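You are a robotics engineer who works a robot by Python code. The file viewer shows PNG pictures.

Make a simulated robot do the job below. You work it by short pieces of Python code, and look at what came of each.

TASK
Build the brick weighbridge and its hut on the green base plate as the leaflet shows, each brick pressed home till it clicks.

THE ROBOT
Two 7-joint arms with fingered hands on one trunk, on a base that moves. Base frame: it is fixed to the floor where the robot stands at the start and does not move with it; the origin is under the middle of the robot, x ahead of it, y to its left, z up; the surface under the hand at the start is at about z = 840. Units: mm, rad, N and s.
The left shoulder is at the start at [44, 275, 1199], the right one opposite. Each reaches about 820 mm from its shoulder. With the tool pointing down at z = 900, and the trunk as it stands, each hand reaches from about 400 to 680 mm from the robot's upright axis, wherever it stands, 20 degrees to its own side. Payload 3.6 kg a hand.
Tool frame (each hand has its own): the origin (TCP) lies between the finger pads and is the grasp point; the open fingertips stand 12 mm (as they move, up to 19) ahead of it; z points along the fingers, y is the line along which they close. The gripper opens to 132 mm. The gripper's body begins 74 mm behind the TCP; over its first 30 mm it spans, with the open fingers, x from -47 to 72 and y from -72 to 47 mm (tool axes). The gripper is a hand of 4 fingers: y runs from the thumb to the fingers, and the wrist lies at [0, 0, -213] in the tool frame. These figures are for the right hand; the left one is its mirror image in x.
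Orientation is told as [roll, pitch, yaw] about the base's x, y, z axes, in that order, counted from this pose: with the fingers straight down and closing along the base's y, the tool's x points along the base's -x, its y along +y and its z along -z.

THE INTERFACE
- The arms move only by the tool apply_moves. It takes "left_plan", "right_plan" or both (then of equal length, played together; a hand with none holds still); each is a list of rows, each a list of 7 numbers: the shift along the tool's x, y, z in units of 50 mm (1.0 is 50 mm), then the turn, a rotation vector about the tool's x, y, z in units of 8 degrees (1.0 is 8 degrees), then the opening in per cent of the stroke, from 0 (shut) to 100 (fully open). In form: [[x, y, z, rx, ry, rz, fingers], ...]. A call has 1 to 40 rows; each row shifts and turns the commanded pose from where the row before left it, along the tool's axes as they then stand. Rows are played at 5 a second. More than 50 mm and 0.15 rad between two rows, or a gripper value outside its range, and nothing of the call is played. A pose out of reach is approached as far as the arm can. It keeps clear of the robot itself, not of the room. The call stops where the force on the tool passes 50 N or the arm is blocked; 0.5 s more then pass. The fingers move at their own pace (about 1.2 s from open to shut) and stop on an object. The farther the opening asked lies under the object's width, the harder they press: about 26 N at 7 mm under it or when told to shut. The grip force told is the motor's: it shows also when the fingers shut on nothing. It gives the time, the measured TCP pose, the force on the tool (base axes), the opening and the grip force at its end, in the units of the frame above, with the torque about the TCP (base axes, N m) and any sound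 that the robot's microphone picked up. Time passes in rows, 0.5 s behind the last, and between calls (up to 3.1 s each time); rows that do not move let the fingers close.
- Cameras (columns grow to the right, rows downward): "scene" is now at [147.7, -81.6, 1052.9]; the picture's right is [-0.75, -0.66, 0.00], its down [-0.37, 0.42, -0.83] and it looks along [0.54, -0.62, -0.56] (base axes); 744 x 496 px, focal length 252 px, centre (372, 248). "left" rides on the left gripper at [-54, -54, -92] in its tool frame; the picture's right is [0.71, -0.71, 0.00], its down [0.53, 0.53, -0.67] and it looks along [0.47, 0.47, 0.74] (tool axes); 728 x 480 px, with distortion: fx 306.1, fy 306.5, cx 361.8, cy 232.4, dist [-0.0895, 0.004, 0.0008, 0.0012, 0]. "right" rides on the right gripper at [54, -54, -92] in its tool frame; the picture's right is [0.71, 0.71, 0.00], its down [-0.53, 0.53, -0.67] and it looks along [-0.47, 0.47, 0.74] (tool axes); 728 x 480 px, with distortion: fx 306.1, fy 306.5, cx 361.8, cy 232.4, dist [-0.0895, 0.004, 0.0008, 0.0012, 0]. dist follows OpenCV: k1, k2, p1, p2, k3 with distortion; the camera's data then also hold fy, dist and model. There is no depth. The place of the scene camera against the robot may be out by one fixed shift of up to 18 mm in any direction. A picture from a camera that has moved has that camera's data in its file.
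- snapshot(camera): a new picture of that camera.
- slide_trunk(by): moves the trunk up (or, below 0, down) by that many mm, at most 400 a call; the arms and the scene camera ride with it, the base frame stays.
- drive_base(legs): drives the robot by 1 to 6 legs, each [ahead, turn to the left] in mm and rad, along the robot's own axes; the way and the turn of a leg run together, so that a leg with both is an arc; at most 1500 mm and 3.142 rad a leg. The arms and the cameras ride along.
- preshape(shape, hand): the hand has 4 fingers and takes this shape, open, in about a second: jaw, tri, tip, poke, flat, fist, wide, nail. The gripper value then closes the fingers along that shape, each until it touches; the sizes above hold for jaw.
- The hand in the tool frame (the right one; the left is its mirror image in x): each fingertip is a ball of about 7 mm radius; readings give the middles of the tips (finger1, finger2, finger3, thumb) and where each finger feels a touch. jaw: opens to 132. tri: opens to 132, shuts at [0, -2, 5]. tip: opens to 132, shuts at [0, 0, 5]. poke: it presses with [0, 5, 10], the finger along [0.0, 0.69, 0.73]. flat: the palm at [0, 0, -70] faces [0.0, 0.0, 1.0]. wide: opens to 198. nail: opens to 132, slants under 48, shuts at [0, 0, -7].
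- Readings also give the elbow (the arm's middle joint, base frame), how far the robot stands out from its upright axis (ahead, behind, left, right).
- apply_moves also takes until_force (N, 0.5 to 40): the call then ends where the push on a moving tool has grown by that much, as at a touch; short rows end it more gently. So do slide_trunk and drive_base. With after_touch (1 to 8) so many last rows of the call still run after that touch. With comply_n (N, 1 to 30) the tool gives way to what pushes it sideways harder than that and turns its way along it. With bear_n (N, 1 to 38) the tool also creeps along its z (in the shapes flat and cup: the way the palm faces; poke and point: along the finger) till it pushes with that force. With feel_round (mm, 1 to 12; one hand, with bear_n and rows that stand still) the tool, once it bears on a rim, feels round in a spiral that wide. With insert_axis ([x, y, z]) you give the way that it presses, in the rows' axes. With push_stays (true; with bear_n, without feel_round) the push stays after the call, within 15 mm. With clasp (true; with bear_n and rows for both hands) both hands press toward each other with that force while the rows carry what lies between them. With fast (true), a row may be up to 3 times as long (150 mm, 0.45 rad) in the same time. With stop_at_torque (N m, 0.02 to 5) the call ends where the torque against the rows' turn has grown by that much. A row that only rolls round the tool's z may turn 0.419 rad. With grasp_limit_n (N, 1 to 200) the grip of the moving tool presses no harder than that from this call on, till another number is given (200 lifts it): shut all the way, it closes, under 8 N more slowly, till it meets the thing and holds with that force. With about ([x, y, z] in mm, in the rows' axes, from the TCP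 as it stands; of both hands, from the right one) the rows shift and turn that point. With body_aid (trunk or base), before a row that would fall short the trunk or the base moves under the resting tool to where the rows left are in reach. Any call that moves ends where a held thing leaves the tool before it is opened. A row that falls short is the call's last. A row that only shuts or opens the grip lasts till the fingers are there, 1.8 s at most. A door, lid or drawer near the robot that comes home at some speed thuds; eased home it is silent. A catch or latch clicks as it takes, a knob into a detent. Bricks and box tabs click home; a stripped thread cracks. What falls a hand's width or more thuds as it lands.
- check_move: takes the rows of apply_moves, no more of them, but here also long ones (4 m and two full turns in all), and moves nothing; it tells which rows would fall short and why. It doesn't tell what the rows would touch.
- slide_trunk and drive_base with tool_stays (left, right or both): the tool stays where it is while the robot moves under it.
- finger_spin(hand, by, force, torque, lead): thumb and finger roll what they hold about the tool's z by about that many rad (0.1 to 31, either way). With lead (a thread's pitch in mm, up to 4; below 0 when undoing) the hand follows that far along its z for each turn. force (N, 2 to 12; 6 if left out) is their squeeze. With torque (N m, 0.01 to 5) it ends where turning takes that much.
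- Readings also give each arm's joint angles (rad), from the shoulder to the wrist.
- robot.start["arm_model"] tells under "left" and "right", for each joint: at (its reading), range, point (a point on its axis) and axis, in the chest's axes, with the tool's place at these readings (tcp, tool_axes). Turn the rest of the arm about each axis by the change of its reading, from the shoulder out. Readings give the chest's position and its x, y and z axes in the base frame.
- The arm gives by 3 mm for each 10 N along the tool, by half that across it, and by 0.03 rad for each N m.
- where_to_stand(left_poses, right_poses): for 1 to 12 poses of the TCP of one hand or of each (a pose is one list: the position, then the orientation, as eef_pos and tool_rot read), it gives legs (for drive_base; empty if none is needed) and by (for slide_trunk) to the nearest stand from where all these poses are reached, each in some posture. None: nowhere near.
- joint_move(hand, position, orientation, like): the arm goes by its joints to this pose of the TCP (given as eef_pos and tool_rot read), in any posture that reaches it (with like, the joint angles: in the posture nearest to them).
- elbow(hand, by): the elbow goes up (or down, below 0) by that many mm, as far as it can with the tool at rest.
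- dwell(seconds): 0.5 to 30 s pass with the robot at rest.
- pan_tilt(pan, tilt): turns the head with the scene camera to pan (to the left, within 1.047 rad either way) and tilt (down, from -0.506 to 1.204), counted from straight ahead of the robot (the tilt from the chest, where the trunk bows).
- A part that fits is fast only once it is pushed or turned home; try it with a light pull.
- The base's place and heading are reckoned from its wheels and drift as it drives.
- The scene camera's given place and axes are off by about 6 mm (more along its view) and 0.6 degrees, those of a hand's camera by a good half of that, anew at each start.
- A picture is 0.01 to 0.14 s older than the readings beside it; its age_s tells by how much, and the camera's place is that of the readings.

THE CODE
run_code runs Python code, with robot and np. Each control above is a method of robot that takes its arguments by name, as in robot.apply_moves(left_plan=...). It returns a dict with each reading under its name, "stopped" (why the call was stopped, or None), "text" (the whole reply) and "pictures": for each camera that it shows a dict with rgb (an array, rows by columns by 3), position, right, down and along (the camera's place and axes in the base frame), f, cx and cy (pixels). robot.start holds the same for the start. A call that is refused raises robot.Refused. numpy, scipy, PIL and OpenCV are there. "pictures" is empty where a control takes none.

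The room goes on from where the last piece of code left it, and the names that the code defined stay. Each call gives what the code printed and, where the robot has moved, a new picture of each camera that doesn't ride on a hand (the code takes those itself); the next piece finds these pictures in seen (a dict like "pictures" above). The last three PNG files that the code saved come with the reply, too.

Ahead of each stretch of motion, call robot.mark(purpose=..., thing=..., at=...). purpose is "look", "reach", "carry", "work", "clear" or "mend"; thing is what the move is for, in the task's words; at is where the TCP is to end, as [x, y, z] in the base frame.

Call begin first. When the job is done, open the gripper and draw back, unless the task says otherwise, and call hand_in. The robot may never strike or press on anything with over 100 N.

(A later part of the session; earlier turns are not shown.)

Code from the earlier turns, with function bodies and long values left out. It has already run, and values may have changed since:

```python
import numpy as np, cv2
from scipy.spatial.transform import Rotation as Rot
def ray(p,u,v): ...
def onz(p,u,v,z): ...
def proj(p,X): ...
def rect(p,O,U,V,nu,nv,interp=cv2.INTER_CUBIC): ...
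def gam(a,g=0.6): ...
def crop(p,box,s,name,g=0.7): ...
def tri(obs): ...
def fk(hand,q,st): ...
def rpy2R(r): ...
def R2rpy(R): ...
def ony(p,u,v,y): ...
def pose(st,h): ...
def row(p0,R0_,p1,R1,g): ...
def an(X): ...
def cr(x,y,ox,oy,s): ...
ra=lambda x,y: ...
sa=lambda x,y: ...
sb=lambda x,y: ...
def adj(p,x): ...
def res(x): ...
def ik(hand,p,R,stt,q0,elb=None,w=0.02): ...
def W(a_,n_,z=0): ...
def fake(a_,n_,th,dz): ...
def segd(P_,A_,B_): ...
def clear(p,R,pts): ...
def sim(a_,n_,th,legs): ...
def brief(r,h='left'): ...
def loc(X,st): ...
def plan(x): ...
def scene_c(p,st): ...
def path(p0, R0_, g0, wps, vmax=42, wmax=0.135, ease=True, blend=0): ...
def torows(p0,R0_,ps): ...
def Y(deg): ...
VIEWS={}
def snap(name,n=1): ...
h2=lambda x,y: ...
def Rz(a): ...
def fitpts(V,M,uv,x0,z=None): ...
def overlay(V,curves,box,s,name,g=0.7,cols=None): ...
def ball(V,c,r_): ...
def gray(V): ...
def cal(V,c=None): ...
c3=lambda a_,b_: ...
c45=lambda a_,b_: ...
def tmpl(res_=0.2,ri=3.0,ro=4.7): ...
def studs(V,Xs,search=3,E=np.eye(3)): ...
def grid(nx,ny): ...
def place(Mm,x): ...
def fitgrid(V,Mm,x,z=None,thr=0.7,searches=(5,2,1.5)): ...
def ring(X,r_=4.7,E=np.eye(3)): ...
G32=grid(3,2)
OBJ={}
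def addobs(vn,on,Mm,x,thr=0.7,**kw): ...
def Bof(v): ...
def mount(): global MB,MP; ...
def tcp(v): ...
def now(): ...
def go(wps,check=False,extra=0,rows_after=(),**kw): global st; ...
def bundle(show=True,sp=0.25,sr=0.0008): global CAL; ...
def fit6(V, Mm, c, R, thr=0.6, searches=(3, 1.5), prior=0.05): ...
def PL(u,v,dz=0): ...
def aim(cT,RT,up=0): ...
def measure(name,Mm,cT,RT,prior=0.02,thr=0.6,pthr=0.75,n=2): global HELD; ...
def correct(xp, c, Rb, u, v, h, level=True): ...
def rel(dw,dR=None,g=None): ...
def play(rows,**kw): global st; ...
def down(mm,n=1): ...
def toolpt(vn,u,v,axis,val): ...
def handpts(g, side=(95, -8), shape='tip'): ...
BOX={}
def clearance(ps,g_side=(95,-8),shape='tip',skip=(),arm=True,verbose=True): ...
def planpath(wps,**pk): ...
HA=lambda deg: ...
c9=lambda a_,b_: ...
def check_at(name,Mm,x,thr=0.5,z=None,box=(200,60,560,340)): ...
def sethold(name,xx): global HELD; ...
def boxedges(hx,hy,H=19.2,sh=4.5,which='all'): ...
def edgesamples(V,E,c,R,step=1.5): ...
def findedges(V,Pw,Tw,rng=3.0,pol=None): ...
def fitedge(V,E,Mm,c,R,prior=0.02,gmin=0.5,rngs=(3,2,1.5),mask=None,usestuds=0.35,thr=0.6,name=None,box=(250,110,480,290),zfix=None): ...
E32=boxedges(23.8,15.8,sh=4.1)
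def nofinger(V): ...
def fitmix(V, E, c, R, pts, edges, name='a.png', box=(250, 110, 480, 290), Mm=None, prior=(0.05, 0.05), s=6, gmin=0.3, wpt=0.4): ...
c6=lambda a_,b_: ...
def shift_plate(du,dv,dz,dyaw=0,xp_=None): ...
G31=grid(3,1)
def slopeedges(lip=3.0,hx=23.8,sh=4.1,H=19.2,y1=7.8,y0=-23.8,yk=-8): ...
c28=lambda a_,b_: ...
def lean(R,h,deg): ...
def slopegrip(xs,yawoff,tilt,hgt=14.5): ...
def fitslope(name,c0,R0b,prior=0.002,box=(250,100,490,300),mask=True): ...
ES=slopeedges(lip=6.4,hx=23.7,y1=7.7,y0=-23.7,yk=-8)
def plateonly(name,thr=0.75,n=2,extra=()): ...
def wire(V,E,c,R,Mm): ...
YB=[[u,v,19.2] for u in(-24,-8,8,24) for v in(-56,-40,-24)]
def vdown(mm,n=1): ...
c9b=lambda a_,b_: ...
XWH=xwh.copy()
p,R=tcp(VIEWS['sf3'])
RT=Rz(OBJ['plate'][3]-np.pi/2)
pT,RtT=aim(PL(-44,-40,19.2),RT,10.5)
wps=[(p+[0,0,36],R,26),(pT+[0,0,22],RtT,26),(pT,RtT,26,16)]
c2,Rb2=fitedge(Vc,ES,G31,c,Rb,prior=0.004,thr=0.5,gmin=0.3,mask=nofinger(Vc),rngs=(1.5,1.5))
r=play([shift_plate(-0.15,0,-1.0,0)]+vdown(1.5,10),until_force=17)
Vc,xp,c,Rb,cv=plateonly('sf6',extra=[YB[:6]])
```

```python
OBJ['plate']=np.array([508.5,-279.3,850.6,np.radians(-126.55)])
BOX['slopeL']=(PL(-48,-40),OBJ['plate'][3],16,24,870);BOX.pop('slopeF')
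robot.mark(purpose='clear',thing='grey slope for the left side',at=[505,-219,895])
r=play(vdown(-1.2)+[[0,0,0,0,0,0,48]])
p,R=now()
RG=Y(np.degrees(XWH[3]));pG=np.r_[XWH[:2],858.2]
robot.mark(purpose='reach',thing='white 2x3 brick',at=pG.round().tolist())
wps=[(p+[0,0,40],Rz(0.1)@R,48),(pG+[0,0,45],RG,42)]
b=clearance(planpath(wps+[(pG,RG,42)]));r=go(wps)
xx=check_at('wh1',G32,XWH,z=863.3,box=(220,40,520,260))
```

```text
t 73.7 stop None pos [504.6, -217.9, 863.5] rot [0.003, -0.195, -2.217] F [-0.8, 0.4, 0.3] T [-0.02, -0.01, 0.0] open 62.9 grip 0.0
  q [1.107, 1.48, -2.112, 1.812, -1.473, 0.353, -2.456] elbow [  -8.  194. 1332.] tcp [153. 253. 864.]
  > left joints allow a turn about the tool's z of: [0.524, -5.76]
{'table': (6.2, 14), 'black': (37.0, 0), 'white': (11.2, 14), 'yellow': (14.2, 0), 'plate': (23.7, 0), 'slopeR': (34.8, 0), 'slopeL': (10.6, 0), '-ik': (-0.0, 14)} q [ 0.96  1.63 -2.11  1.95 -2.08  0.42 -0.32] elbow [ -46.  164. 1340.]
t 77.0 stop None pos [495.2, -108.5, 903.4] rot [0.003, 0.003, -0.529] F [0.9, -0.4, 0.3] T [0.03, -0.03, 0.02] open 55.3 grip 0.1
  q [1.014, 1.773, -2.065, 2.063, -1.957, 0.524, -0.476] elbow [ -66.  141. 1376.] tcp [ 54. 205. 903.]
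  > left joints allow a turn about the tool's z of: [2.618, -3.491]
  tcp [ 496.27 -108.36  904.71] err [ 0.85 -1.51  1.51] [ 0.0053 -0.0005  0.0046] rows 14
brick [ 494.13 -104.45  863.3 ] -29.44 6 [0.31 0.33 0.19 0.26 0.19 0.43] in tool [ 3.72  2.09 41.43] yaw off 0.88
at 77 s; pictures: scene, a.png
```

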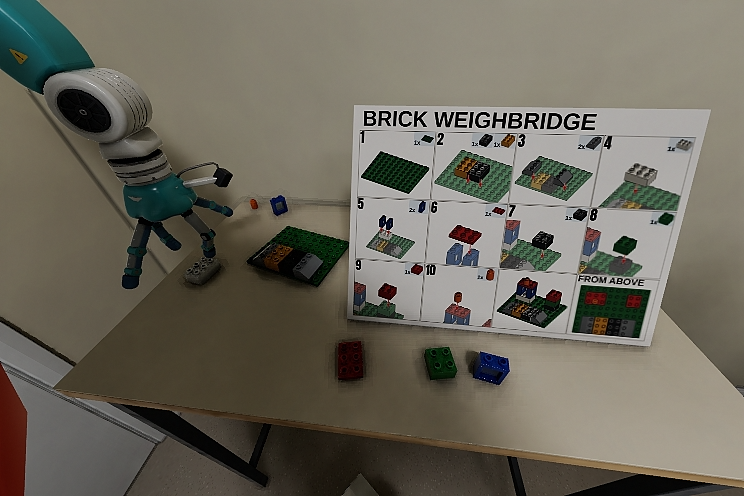

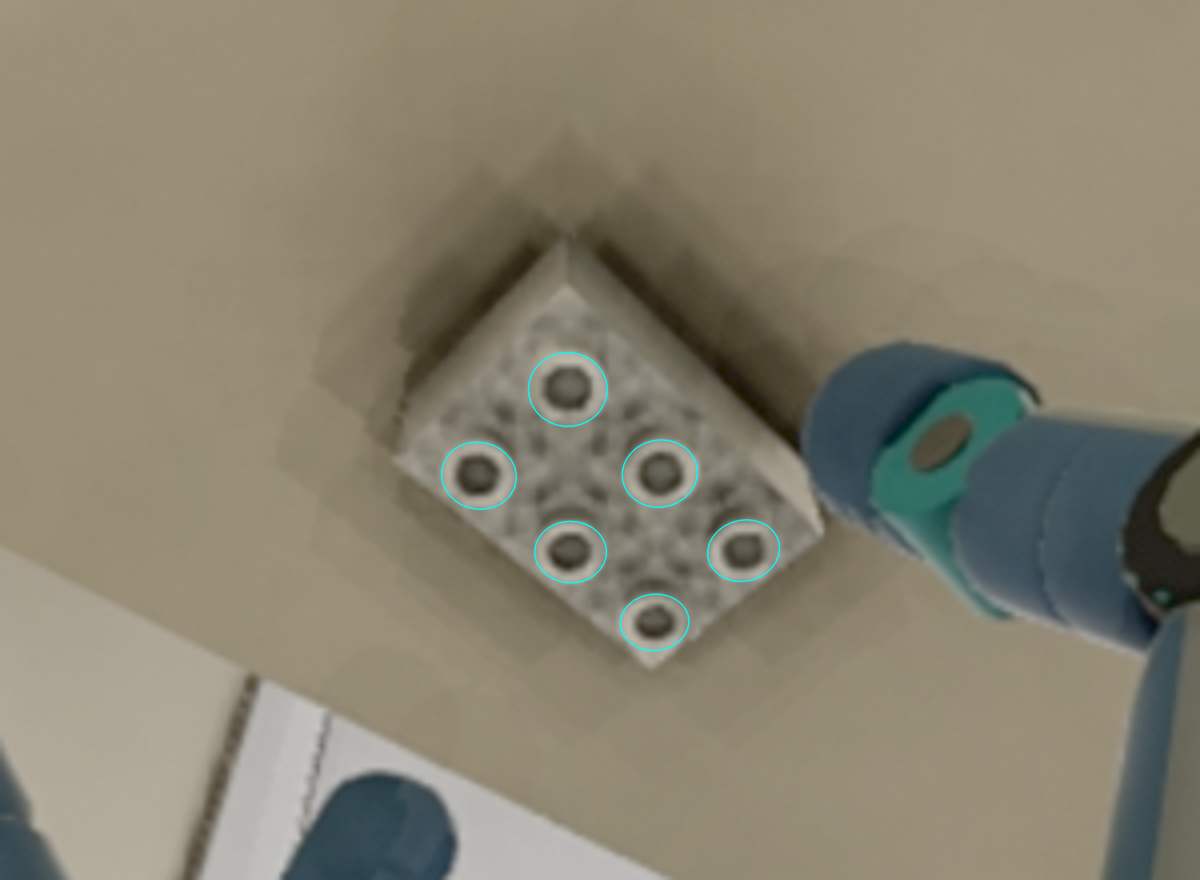

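```python
Vc=cal(VIEWS['wh1']);xx,uv,ok,e=fitgrid(Vc,G32,xx,searches=(2,));print(xx,e.round(2))
RG=Y(np.degrees(xx[3]));pG=np.r_[xx[:2],0.5*(xx[2]+863.3)-5.3]
r=go([(pG,RG,42,18)])
xx=check_at('wh2',G32,xx)
p,R=now();d=R.T@(xx[:3]-p)
if np.abs(d[:2]).max()<2.5 and -7<d[2]<-3.5:
    r=play([[0,0,0,0,0,0,14]],grasp_limit_n=200);print(r['left_fingertips'])
    xx=check_at('wh3',G32,xx)
    Vc=cal(VIEWS['wh3']);c,Rb=fitedge(Vc,E32,G32,xx[:3],Rz(xx[3]),prior=0.002,mask=nofinger(Vc),rngs=(1.5,1.5),name='a.png');p,R=tcp(VIEWS['wh3'])
    HELD=[R.T@(c-p),R.T@Rb];print(HELD[0])
```

```text
[ 494.34595462 -105.12772193  864.55765754   -0.51418138] [0.07 0.24 0.12 0.17 0.1  0.13]
t 78.1 stop None pos [494.5, -106.4, 856.2] rot [-0.005, 0.001, -0.514] F [0.0, 0.2, 0.1] T [-0.02, 0.01, 0.0] open 55.3 grip 0.1
  q [0.895, 1.637, -2.051, 1.95, -2.079, 0.421, -0.326] elbow [ -51.  161. 1338.] tcp [ 52. 204. 856.]
  > left joints allow a turn about the tool's z of: [2.967, -3.491]
  tcp [ 493.1  -104.24  856.52] err [-1.24  0.89 -2.11] [-0.0024  0.0027 -0.0019] rows 4
brick [ 493.1  -104.39  863.59] -29.59 6 [0.07 0.16 0.06 0.2  0.14 0.16] in tool [-0.07 -0.16 -7.07] yaw off -0.02
at 78 s; pictures: scene, a.png
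```

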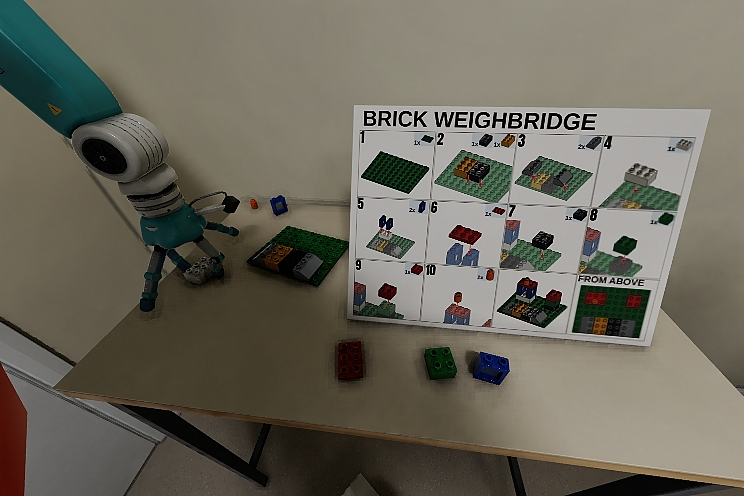

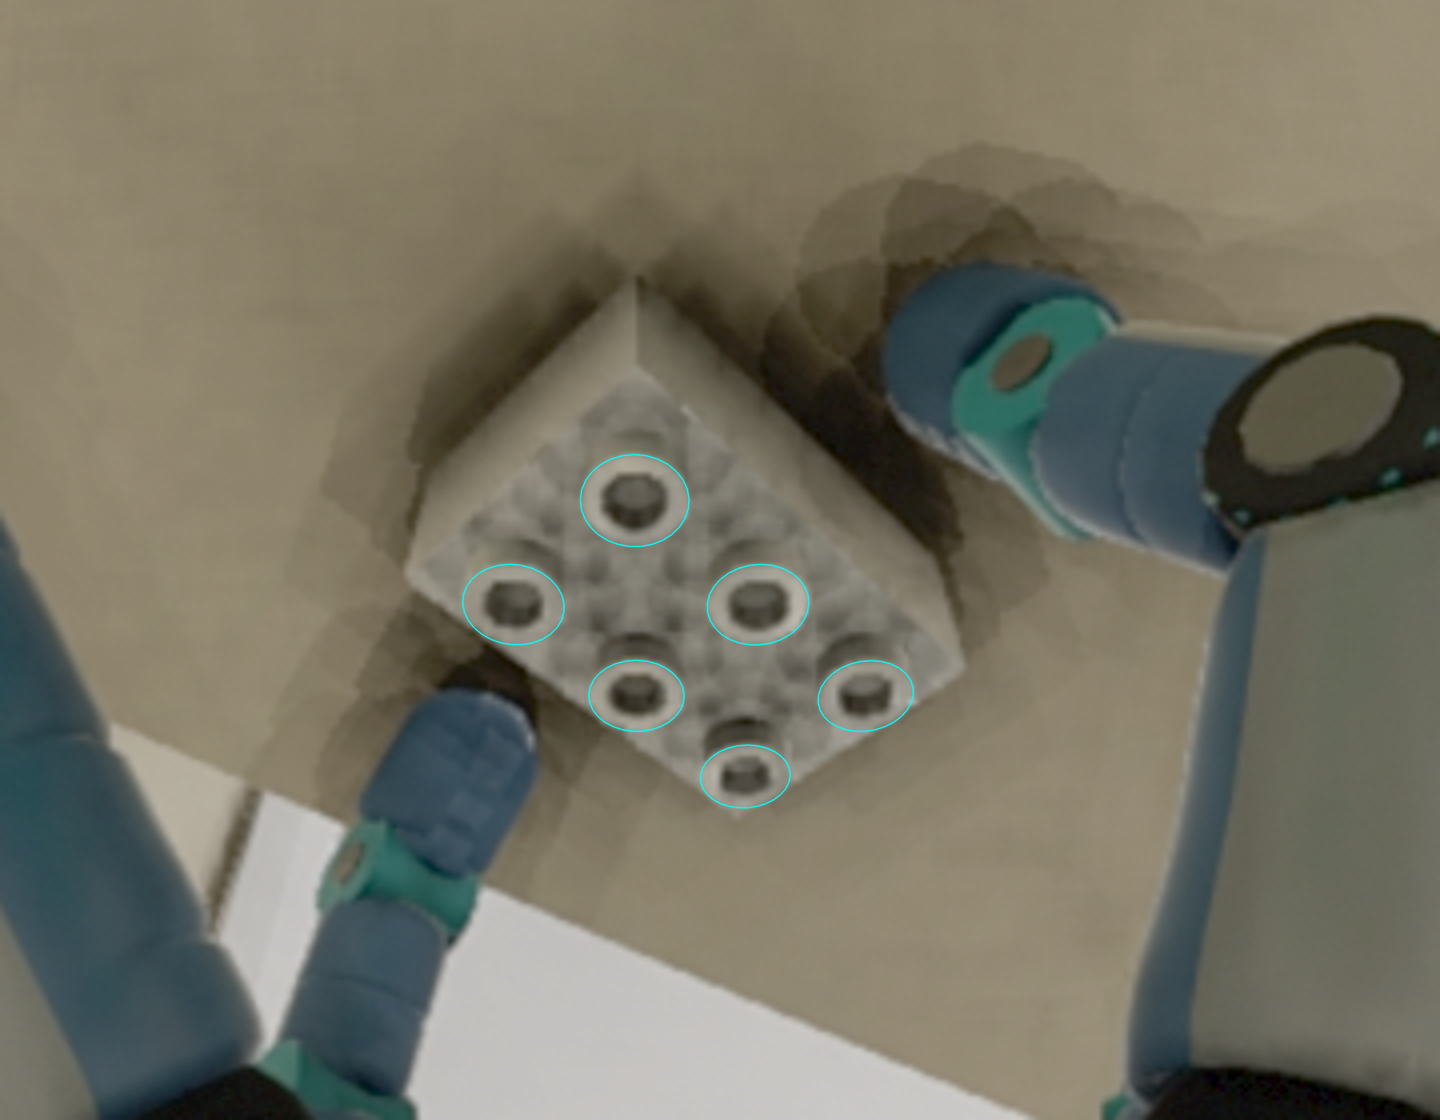

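```python
r=play([[0,0,-2/50,0,0,0,38],[0,0,0,0,0,0,14]],grasp_limit_n=200);print(r['left_fingertips'])
xx=check_at('wh3',G32,xx)
Vc=cal(VIEWS['wh3']);c,Rb=fitedge(Vc,E32,G32,xx[:3],Rz(xx[3]),prior=0.002,mask=nofinger(Vc),rngs=(1.5,1.5),name='a.png');p,R=tcp(VIEWS['wh3'])
HELD=[R.T@(c-p),R.T@Rb];print(HELD[0])
RT=Rz(OBJ['plate'][3]+np.pi)
pT,RtT=aim(PL(-40,32,19.2),RT,9);print(an(pT),np.degrees(R2rpy(RtT)))
wps=[(p+[0,0,40],Rz(0.1)@R,14),(pT+[0,0,26],RtT,14),(pT,RtT,14,16)]
b=clearance(planpath(wps),(76,4),skip=('white',))
if 26<r['left_opening']<35:
    robot.mark(purpose='carry',thing='white 2x3 brick',at=aim(PL(-40,32,19.2),RT)[0].round().tolist())
    r=go(wps);print(r['left_fingertips'])
    Vc,xp,c,Rb,cv=plateonly('wh4',extra=[YB[:6]])
    c2,Rb2=fitedge(Vc,E32,G32,c,Rb,prior=0.004,thr=0.5,gmin=0.3,mask=nofinger(Vc),rngs=(1.5,1.5));print((Rz(xp[3]).T@(c2-xp[:3])).round(2),Rot.from_matrix(Rz(xp[3]).T@Rb2).as_euler('xyz',degrees=True).round(2))
    overlay(Vc,cv+wire(Vc,E32,c,Rb,G32),(100,0,640,380),2.8,'b.png',0.6)
```

```text
t 79.5 stop None pos [494.1, -105.6, 857.1] rot [-0.004, 0.001, -0.517] F [0.5, -0.2, -0.4] T [0.0, 0.02, 0.03] open 29.2 grip 25.9
  q [0.899, 1.641, -2.051, 1.951, -2.075, 0.422, -0.332] elbow [ -49.  161. 1341.] tcp [ 52. 203. 857.]
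  > left_touch: [-, [0.0, 16.9, 3.5], -, [-0.2, -16.3, 3.5]]
  > left joints allow a turn about the tool's z of: [2.967, -3.491]
[[-88.4, -0.2, -2.2], [-0.4, 18.9, 4.6], [85.7, -0.8, -1.5], [-0.4, -19.3, 3.9]]
brick [ 494.55 -102.98  866.68] -29.41 6 [0.25 0.2  0.25 0.12 0.21 0.37] in tool [ 0.22  1.04 -7.75] yaw off 0.17
  edges {0: (22, 0.03), 2: (11, -0.01), 3: (19, -0.04), 6: (23, 0.01), 7: (10, 0.13), 8: (9, -0.01), 9: (9, 0.41), 10: (20, -0.03), 11: (10, 0.01)}
[ 0.55731862  1.28823782 -7.28024569]
[179. 322. 872.] [-0.62442427  0.26745972 53.46471325]
{'table': (19.2, 13), 'black': (16.1, 8), 'yellow': (16.2, 7), 'plate': (8.4, 13), 'slopeR': (20.5, 9), 'slopeL': (16.8, 8), '-ik': (-0.0, 13)} q [ 1.05  1.35 -1.84  1.63 -1.62  0.69  0.84] elbow [  25.  212. 1305.]
t 82.8 stop None pos [559.1, -267.5, 871.8] rot [-0.015, 0.003, 0.932] F [-0.5, -0.2, -0.4] T [-0.01, 0.0, -0.01] open 29.2 grip 25.9
  q [1.059, 1.353, -1.864, 1.632, -1.621, 0.677, 0.855] elbow [  27.  210. 1308.] tcp [180. 322. 872.]
  > left_touch: [-, [-0.2, 16.6, 3.6], -, [0.2, -16.5, 4.0]]
  > left joints allow a turn about the tool's z of: [3.84, -2.094]
  tcp [ 559.86 -266.81  871.84] err [ 0.43 -0.2   0.3 ] [-0.0009 -0.0039  0.0009] rows 14
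[[-76.2, -0.1, 4.4], [-0.4, 18.9, 4.6], [80.1, 0.2, 1.5], [-0.4, -19.3, 3.9]]
plate [ 507.8  -280.24  851.15] -126.44 20 0.25 held in plate axes [-41.19  32.51  27.95] [ -0.21  -0.09 179.94]
  edges {0: (18, -0.07), 2: (11, -0.44), 3: (20, -0.02), 6: (22, 0.08), 7: (12, -0.05), 8: (4, -0.19), 9: (16, 0.09), 10: (20, -0.13), 11: (6, 0.09)}
[-41.45  32.6   28.24] [  -0.41   -0.   -179.99]
at 83 s; pictures: scene, a.png, b.png
```

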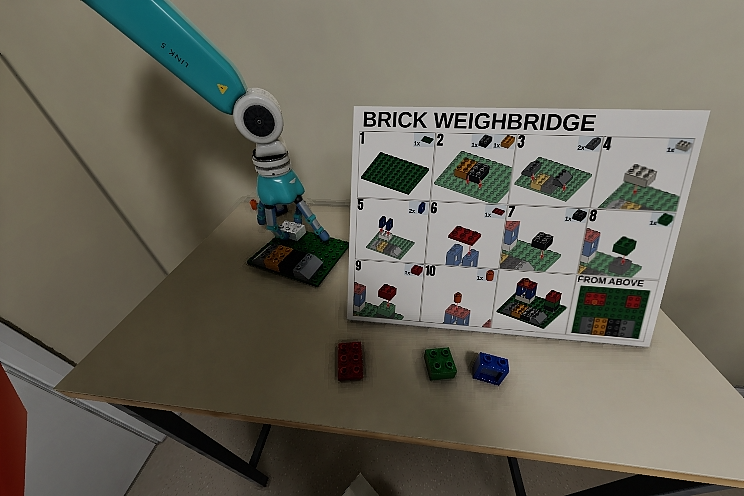

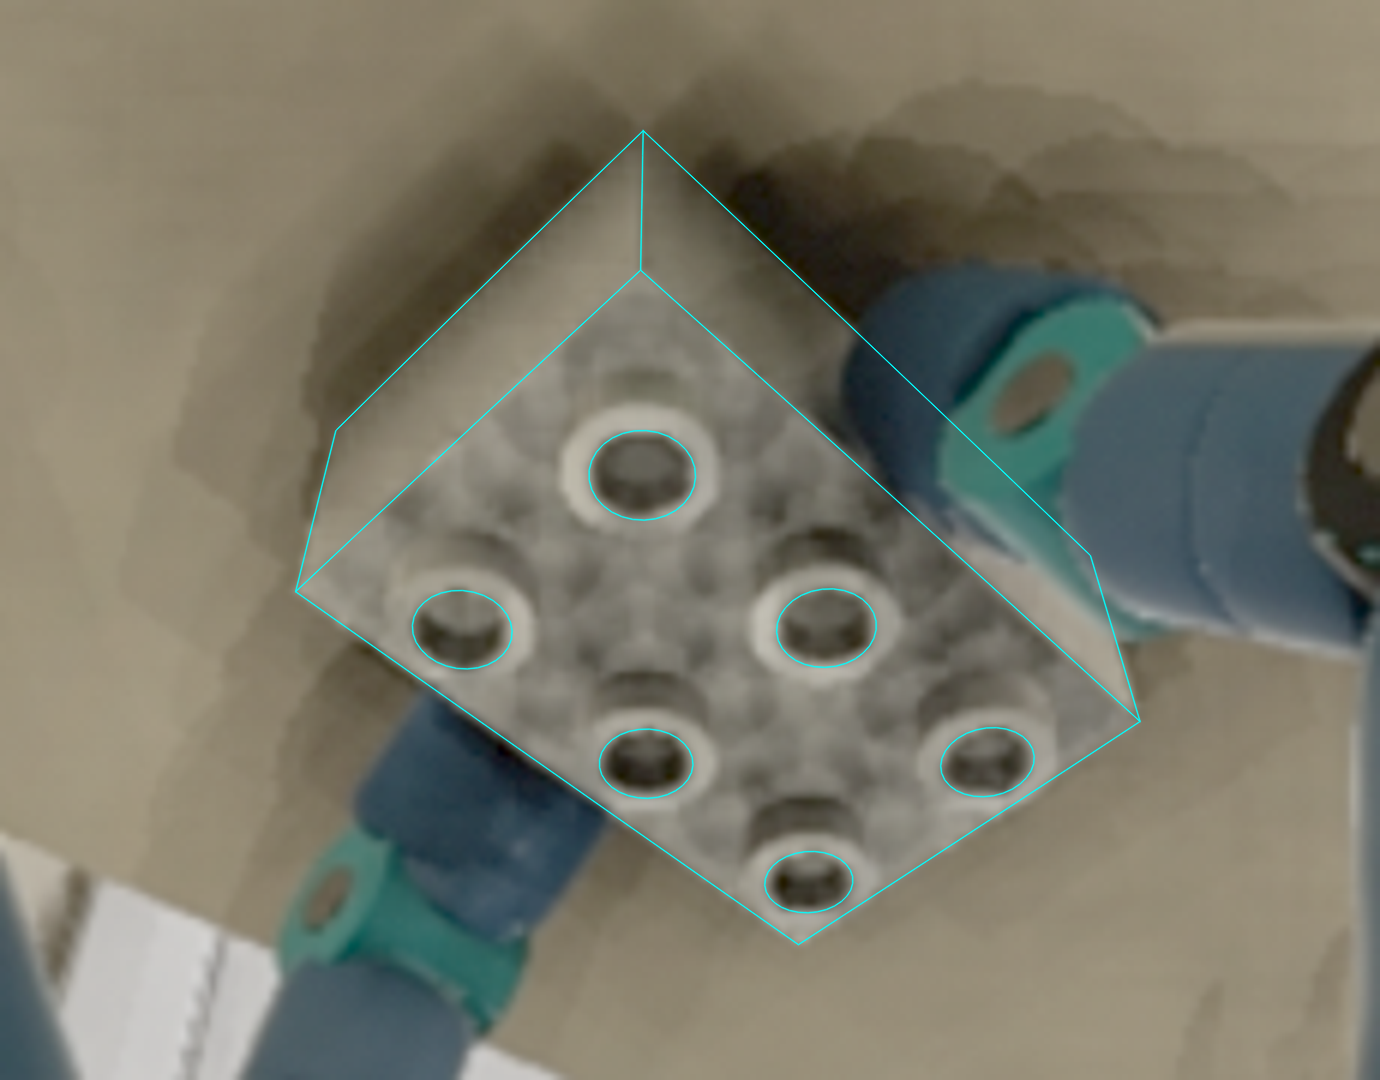

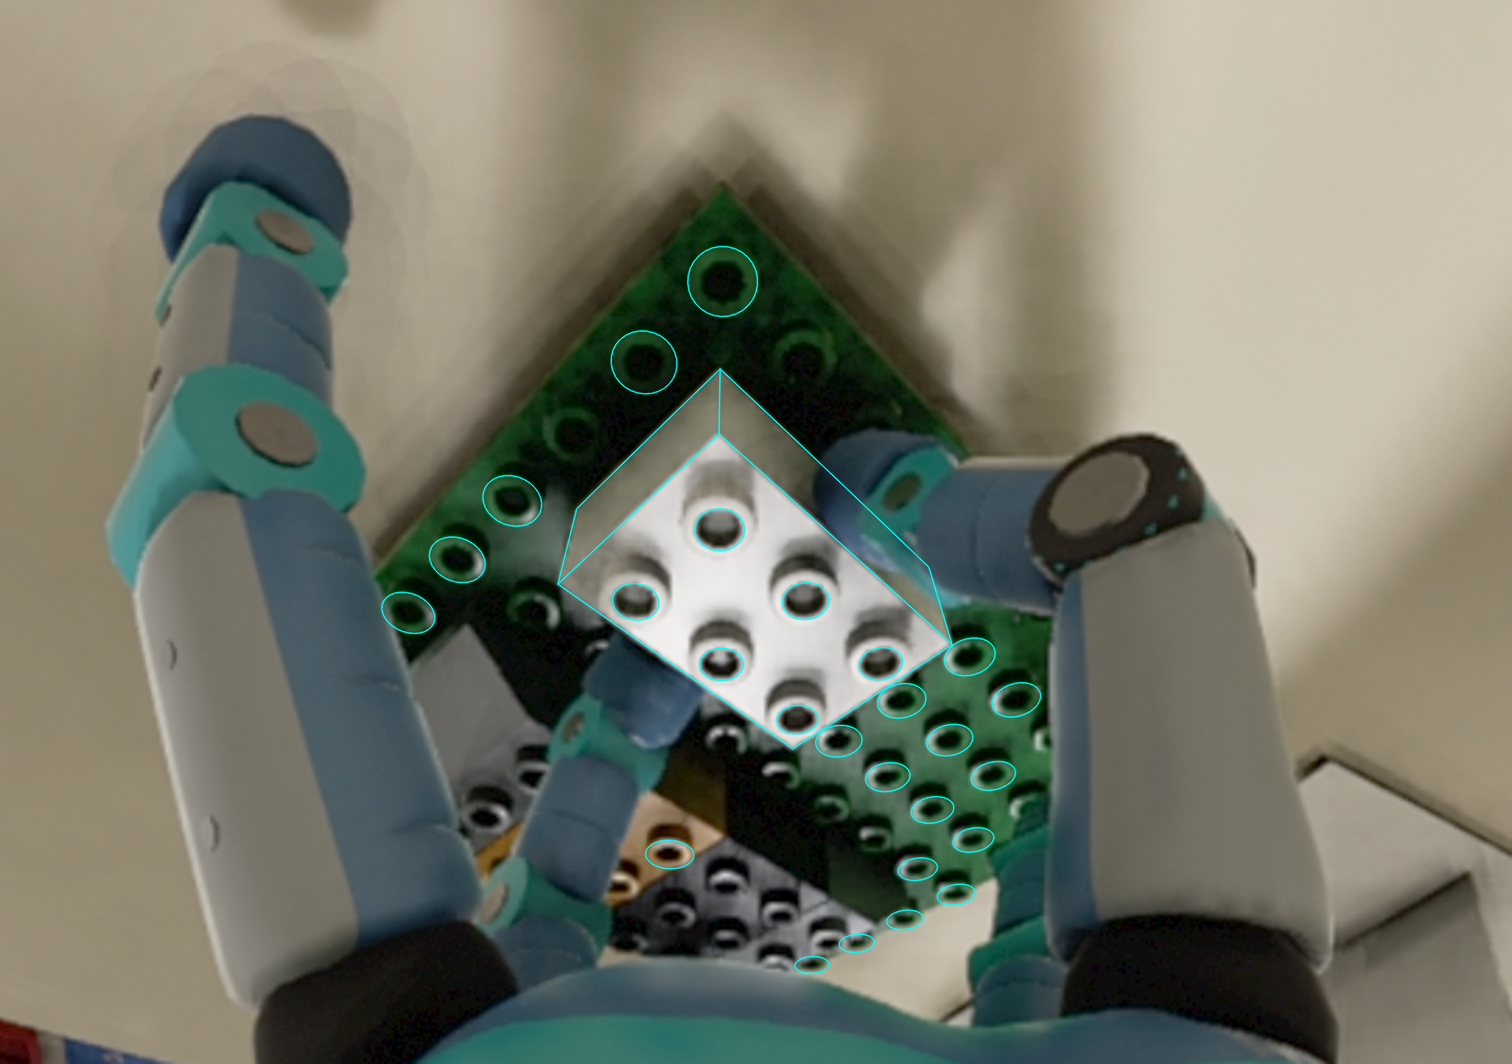

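```python
robot.mark(purpose='work',thing='white 2x3 brick',at=[558,-268,863])
r=play([shift_plate(1.3,-0.55,-2.5,0)]+vdown(1.5,12),until_force=17);print(r['left_fingertips'])
Vc,xp,c,Rb,cv=plateonly('wh5',extra=[YB[:6]])
c2,Rb2=fitedge(Vc,E32,G32,c,Rb,prior=0.01,thr=0.5,gmin=0.3,mask=nofinger(Vc),rngs=(2.5,1.5));print((Rz(xp[3]).T@(c2-xp[:3])).round(2),Rot.from_matrix(Rz(xp[3]).T@Rb2).as_euler('xyz',degrees=True).round(2))
overlay(Vc,wire(Vc,E32,xp[:3]+Rz(xp[3])@[-40,32,19.2],Rz(xp[3]),G32),(230,80,520,320),4,'a.png',0.6)
```

```text
t 85.3 stop stopped in row 10 (left hand): the force on the tool changed by as much as was asked; the commanded pose now lies on the row's line, as far along as the tool got pos [559.1, -269.5, 865.7] rot [-0.015, 0.003, 0.932] F [-0.6, -0.3, 4.8] T [0.04, 0.06, 0.0] open 29.9 grip 25.9
  q [1.045, 1.333, -1.857, 1.609, -1.618, 0.672, 0.852] elbow [  29.  212. 1306.] tcp [182. 323. 866.]
  > left_touch: [-, [0.3, 15.8, 3.7], -, [-0.2, -15.2, 3.4]]
  > left joints allow a turn about the tool's z of: [3.84, -2.094]
  > stopped in row 10 (left hand): the force on the tool changed by as much as was asked; the commanded pose now lies on the row's line, as far along as the tool got
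[[-76.2, -0.1, 4.4], [0.7, 19.9, 3.7], [80.1, 0.2, 1.5], [-0.4, -19.3, 3.9]]
plate [ 508.49 -280.48  850.86] -126.52 18 0.26 held in plate axes [-39.73  33.91  22.2 ] [  -0.24    0.01 -179.94]
  edges {0: (20, 0.25), 2: (11, 0.08), 3: (20, -0.2), 6: (22, 0.07), 7: (12, 0.32), 8: (4, -0.18), 9: (19, -0.08), 10: (20, -0.07), 11: (10, -0.46)}
[-39.89  33.88  23.3 ] [   0.17    0.02 -179.96]
at 85 s; pictures: scene, a.png
```

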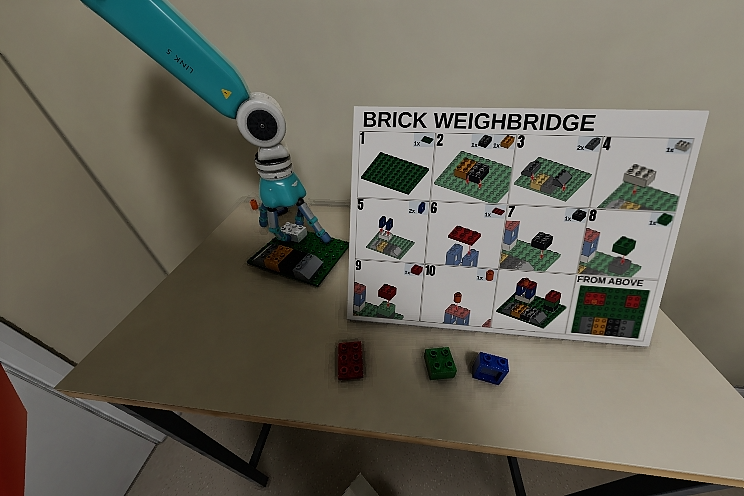

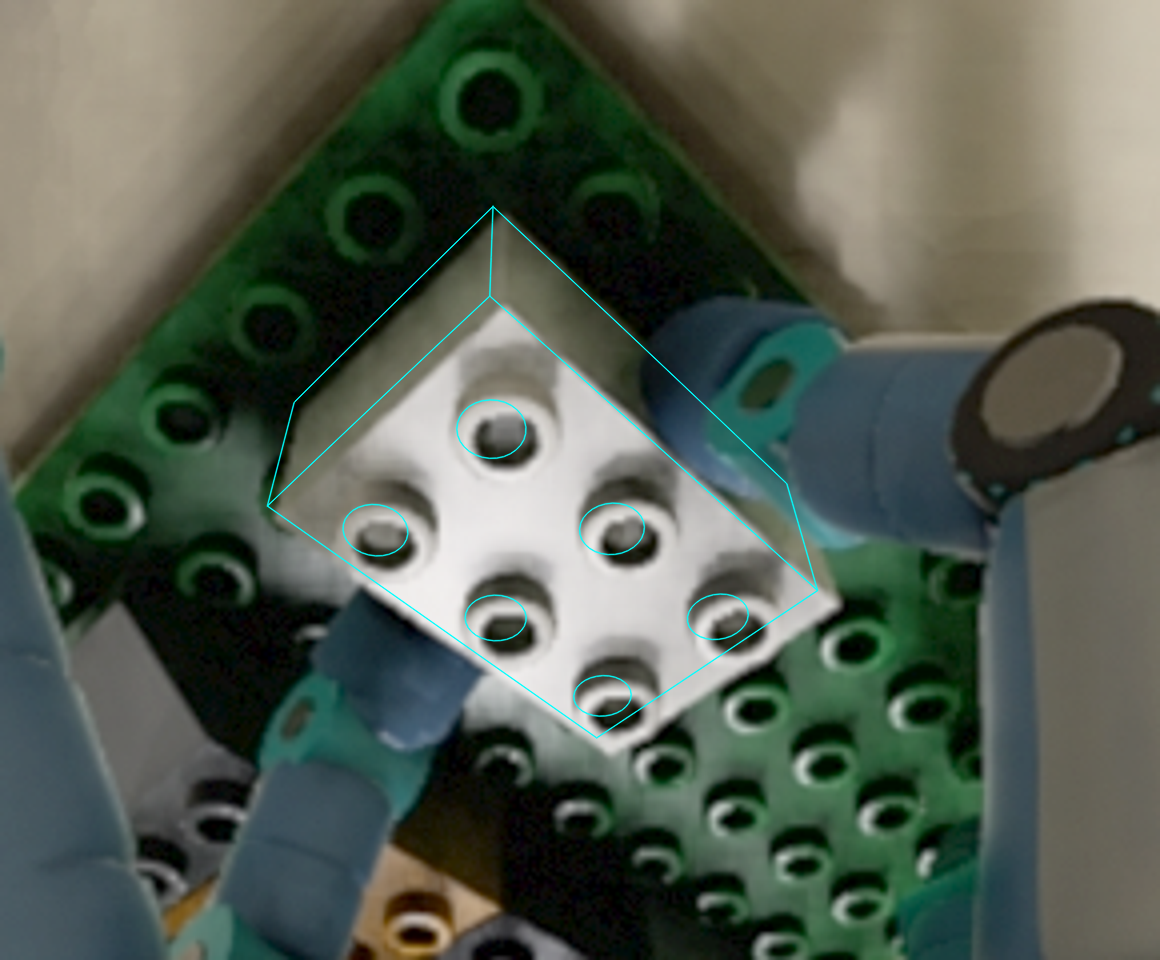

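```python
robot.mark(purpose='mend',thing='white 2x3 brick',at=[557,-268,863])
r=play([shift_plate(0,0,2.6,0),shift_plate(-0.1,-1.9,0,0)])
def refit(name,E,Mm,extra=(),prior=0.006,box=(230,80,520,320),rngs=(2.5,1.5),thr=0.5):
    global HELD
    Vc,xp,c,Rb,cv=plateonly(name,extra=list(extra))
    c2,Rb2=fitedge(Vc,E,Mm,c,Rb,prior=prior,thr=thr,gmin=0.3,mask=nofinger(Vc),rngs=rngs)
    L=Rz(xp[3]).T@(c2-xp[:3]);eu=Rot.from_matrix(Rz(xp[3]).T@Rb2).as_euler('xyz',degrees=True);print('FIT',L.round(2),eu.round(2))
    overlay(Vc,cv+wire(Vc,E,c2,Rb2,Mm),box,4,'a.png',0.6);return L,eu,xp,c2,Rb2
L,eu,xp,c,Rb=refit('wh6',E32,G32,[YB[:6]])
```

```text
t 86.0 stop None pos [556.2, -267.4, 866.1] rot [-0.013, 0.003, 0.932] F [0.3, 0.2, 0.5] T [-0.04, 0.0, 0.03] open 29.8 grip 26.2
  q [1.047, 1.344, -1.861, 1.63, -1.635, 0.67, 0.871] elbow [  29.  215. 1305.] tcp [181. 319. 866.]
  > left_touch: [-, [-0.1, 15.6, 3.3], -, [0.6, -15.0, 4.1]]
  > left joints allow a turn about the tool's z of: [3.84, -2.094]
plate [ 507.06 -280.88  851.76] -126.48 18 0.26 held in plate axes [-39.78  29.73  22.8 ] [ -0.06  -0.06 179.94]
  edges {0: (18, 0.05), 2: (11, -0.27), 3: (20, -0.13), 6: (22, 0.1), 7: (12, 0.15), 8: (4, -0.19), 9: (19, -0.05), 10: (20, -0.17), 11: (10, -0.51)}
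FIT [-39.96  29.53  23.35] [ -0.19  -0.03 179.88]
at 86 s; pictures: scene, a.png
```

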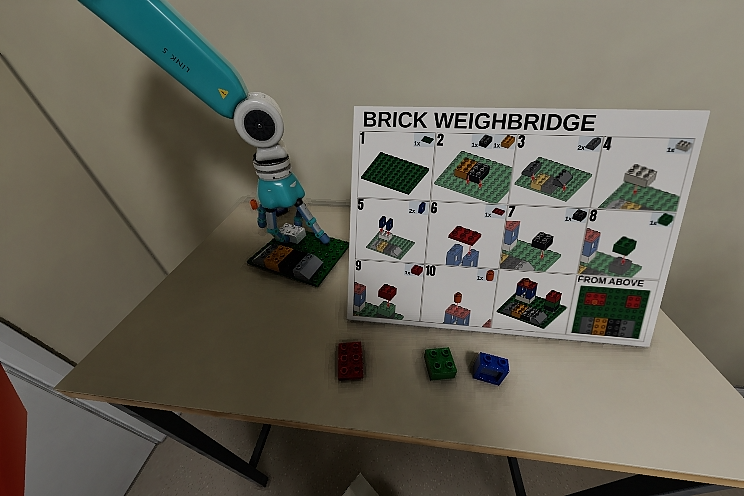

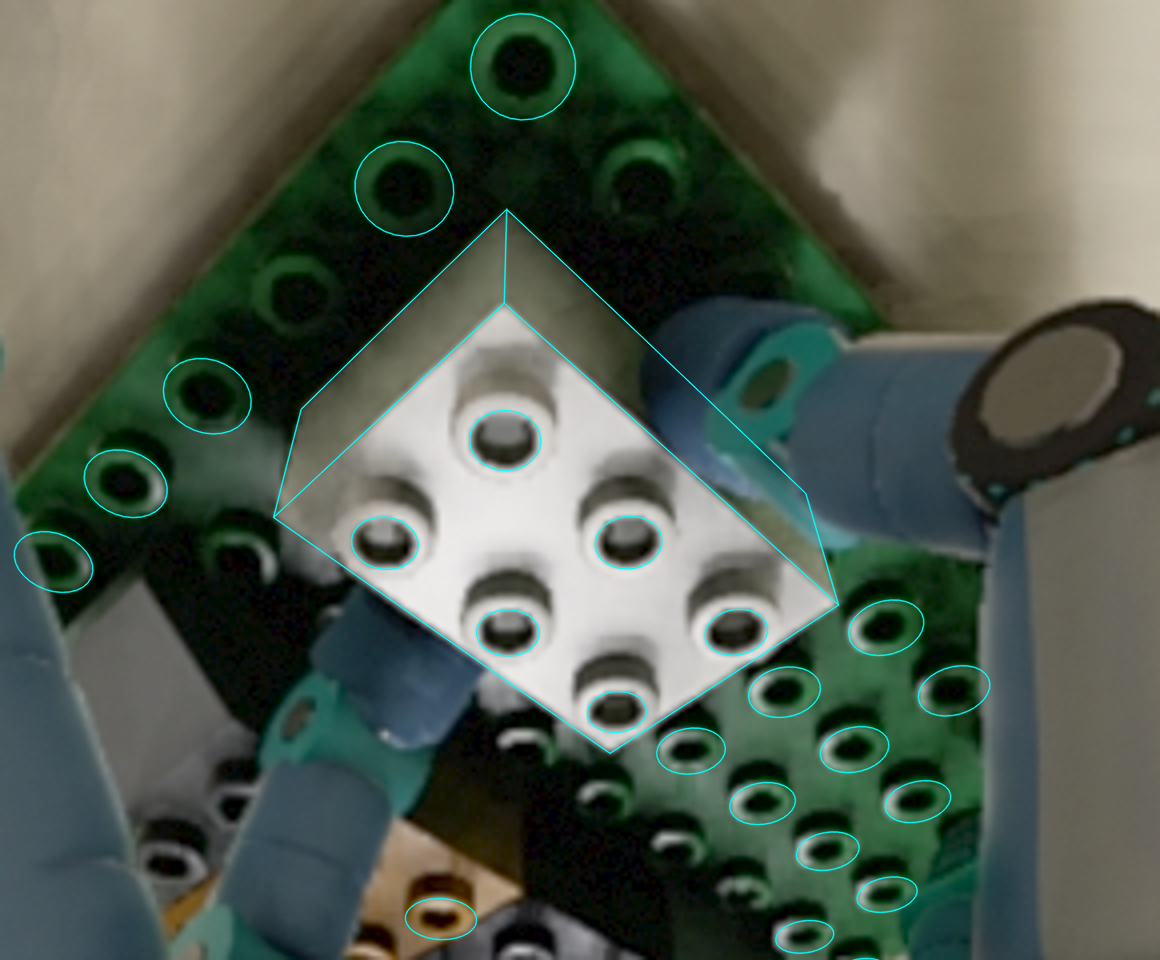

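```python
r=play([shift_plate(0,2.2,0.7,0)])
L,eu,xp,c,Rb=refit('wh7',E32,G32,[YB[:6]])
```

```text
t 86.6 stop None pos [558.5, -267.4, 865.2] rot [-0.013, 0.003, 0.932] F [-1.0, -0.1, 0.7] T [0.04, -0.01, 0.01] open 29.7 grip 25.5
  q [1.047, 1.34, -1.857, 1.62, -1.625, 0.674, 0.859] elbow [  29.  216. 1304.] tcp [180. 321. 865.]
  > left_touch: [-, [0.5, 15.7, 4.1], -, [0.0, -15.1, 3.8]]
  > left joints allow a turn about the tool's z of: [3.84, -2.094]
plate [ 508.47 -280.17  850.24] -126.52 18 0.27 held in plate axes [-40.26  32.3   23.18] [  -0.17   -0.11 -179.99]
  edges {0: (18, 0.14), 2: (11, -0.16), 3: (20, -0.24), 6: (20, 0.1), 7: (12, 0.2), 8: (4, -0.13), 9: (18, -0.05), 10: (20, -0.15), 11: (9, -0.44)}
FIT [-40.46  32.08  23.64] [ -0.47   0.09 179.97]
at 87 s; pictures: scene, a.png
```

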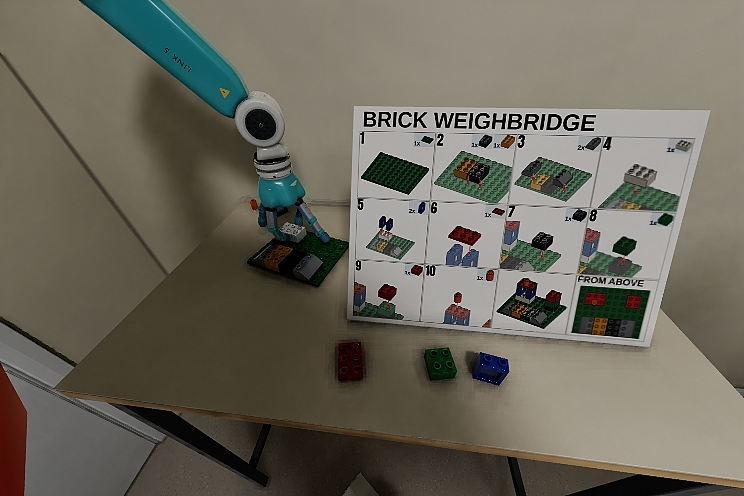

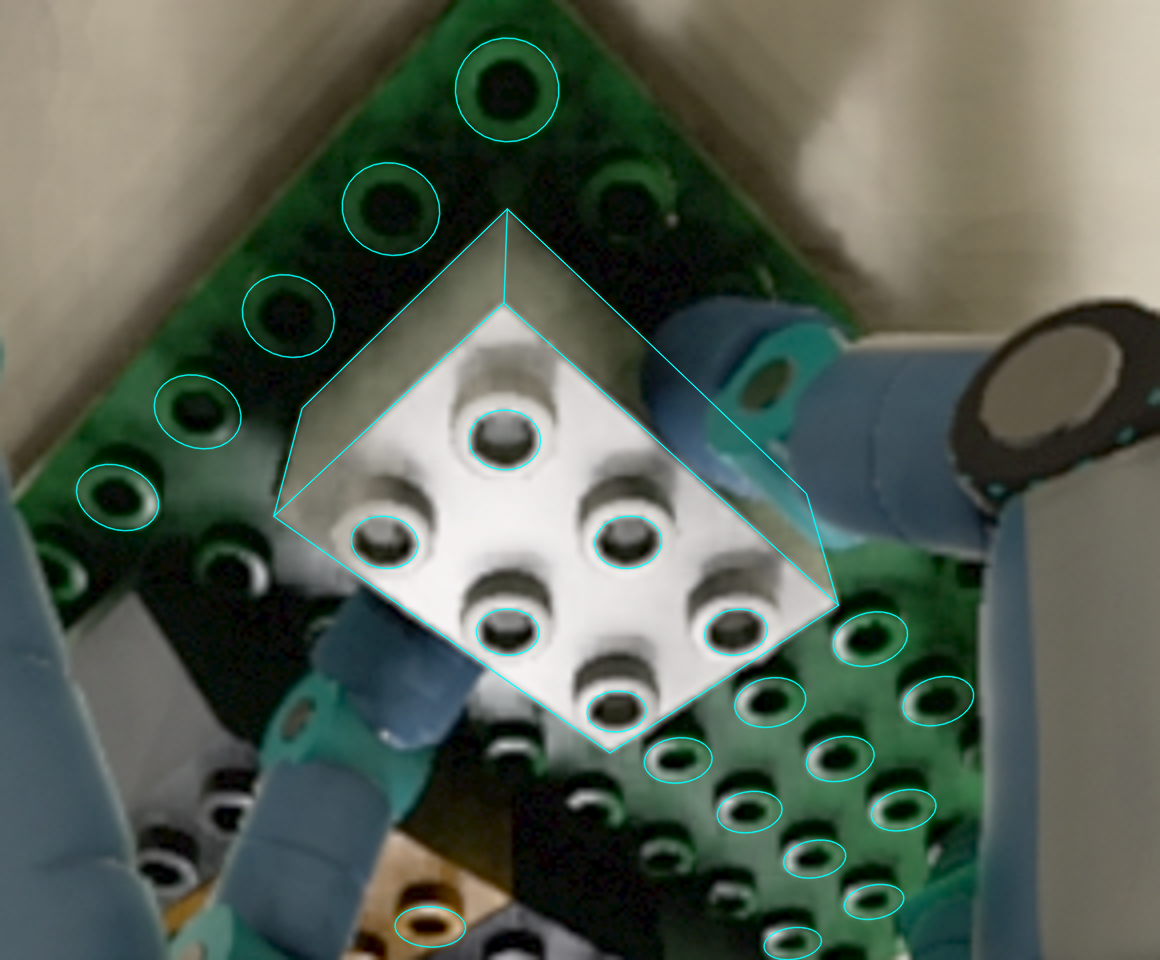

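```python
robot.mark(purpose='work',thing='white 2x3 brick',at=[558,-268,862])
r=play([shift_plate(0.3,-0.3,-1.2,0)]+vdown(1.5,10),until_force=17);print(r['left_fingertips'])
L,eu,xp,c,Rb=refit('wh8',E32,G32,[YB[:6]])
```

```text
t 89.2 stop stopped in row 10 (left hand): the force on the tool changed by as much as was asked; the commanded pose now lies on the row's line, as far along as the tool got pos [559.3, -270.1, 861.7] rot [-0.017, 0.003, 0.932] F [-1.0, 0.0, 5.4] T [0.03, 0.03, 0.0] open 30.2 grip 26.3
  q [1.035, 1.328, -1.852, 1.604, -1.625, 0.668, 0.855] elbow [  33.  214. 1301.] tcp [182. 323. 862.]
  > left_touch: [-, [-0.2, 16.5, 4.0], -, [-0.7, -15.5, 4.1]]
  > left joints allow a turn about the tool's z of: [3.84, -2.094]
  > stopped in row 10 (left hand): the force on the tool changed by as much as was asked; the commanded pose now lies on the row's line, as far along as the tool got
[[-76.2, -0.1, 4.4], [0.7, 19.9, 3.7], [81.8, 0.4, 2.6], [0.1, -18.0, 3.5]]
plate [ 508.92 -281.82  851.17] -126.47 16 0.21 held in plate axes [-39.62  32.24  18.87] [  -0.2    -0.06 -179.97]
  edges {0: (18, 0.28), 2: (11, 0.07), 3: (18, -0.02), 6: (22, 0.01), 7: (13, 0.21), 8: (3, -0.03), 9: (17, -0.05), 10: (20, -0.07), 11: (9, -0.98)}
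FIT [-39.35  31.71  19.81] [ -0.4   -1.67 179.89]
at 89 s; pictures: scene, a.png
```

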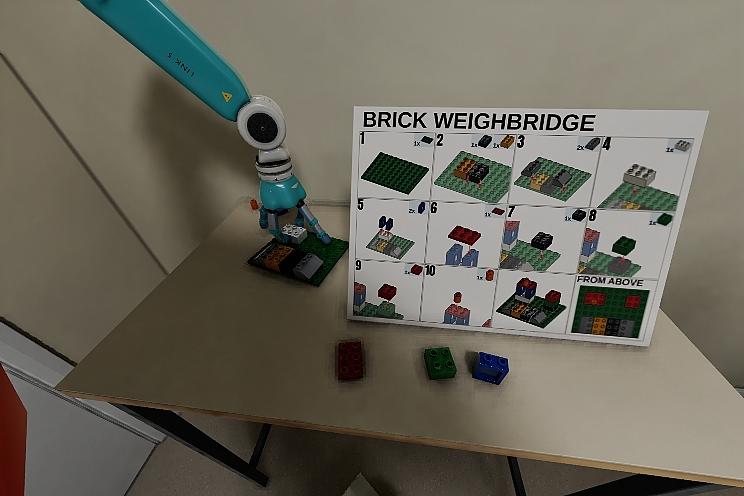

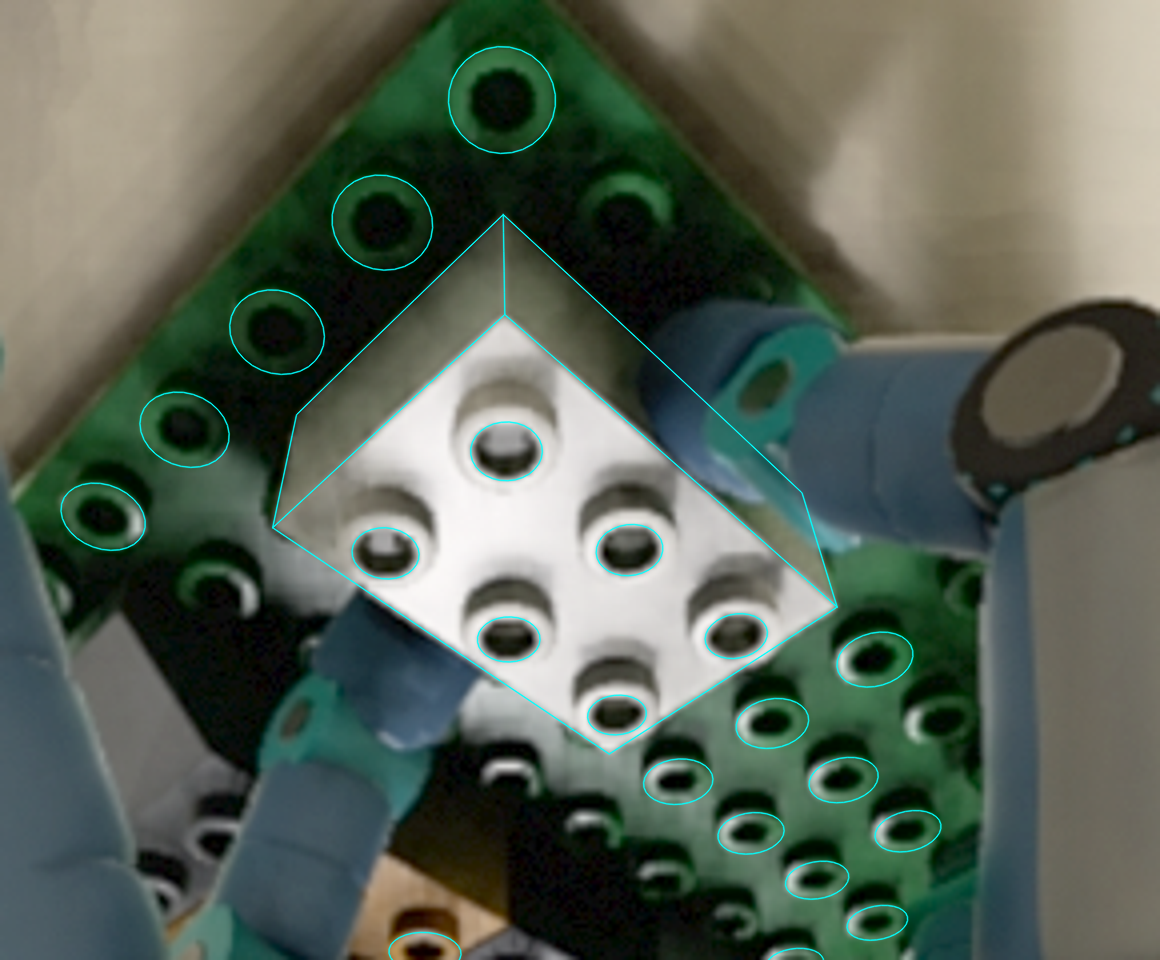

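```python
r=play(vdown(1.5,9),until_force=20);print(r['left_fingertips'])
L,eu,xp,c,Rb=refit('wh9',E32,G32,[YB[:6]])
```

```text
t 91.3 stop stopped in row 8 (left hand): the force on the tool changed by as much as was asked; the commanded pose now lies on the row's line, as far along as the tool got pos [559.9, -268.6, 861.5] rot [-0.015, 0.001, 0.932] F [0.6, 1.3, 5.0] T [0.04, 0.03, 0.01] open 31.2 grip 25.7
  q [1.033, 1.326, -1.847, 1.6, -1.625, 0.672, 0.853] elbow [  30.  214. 1300.] tcp [181. 323. 862.]
  > left_touch: [-, [0.2, 17.0, 3.7], -, [0.7, -14.8, 2.6]]
  > left joints allow a turn about the tool's z of: [3.84, -2.094]
  > stopped in row 8 (left hand): the force on the tool changed by as much as was asked; the commanded pose now lies on the row's line, as far along as the tool got
[[-76.2, -0.1, 4.4], [0.7, 19.9, 3.7], [83.0, 0.0, 1.0], [0.1, -18.0, 3.5]]
plate [ 509.43 -281.52  851.28] -126.37 17 0.25 held in plate axes [-39.44  32.47  18.49] [ -0.17  -0.16 179.96]
  edges {0: (19, 0.26), 2: (11, 0.06), 3: (18, -0.07), 6: (22, 0.04), 7: (13, 0.34), 8: (4, -0.22), 9: (18, -0.11), 10: (20, -0.05), 11: (11, -0.53)}
FIT [-39.29  31.65  19.64] [ -0.47  -1.52 179.78]
at 91 s; pictures: scene, a.png
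```

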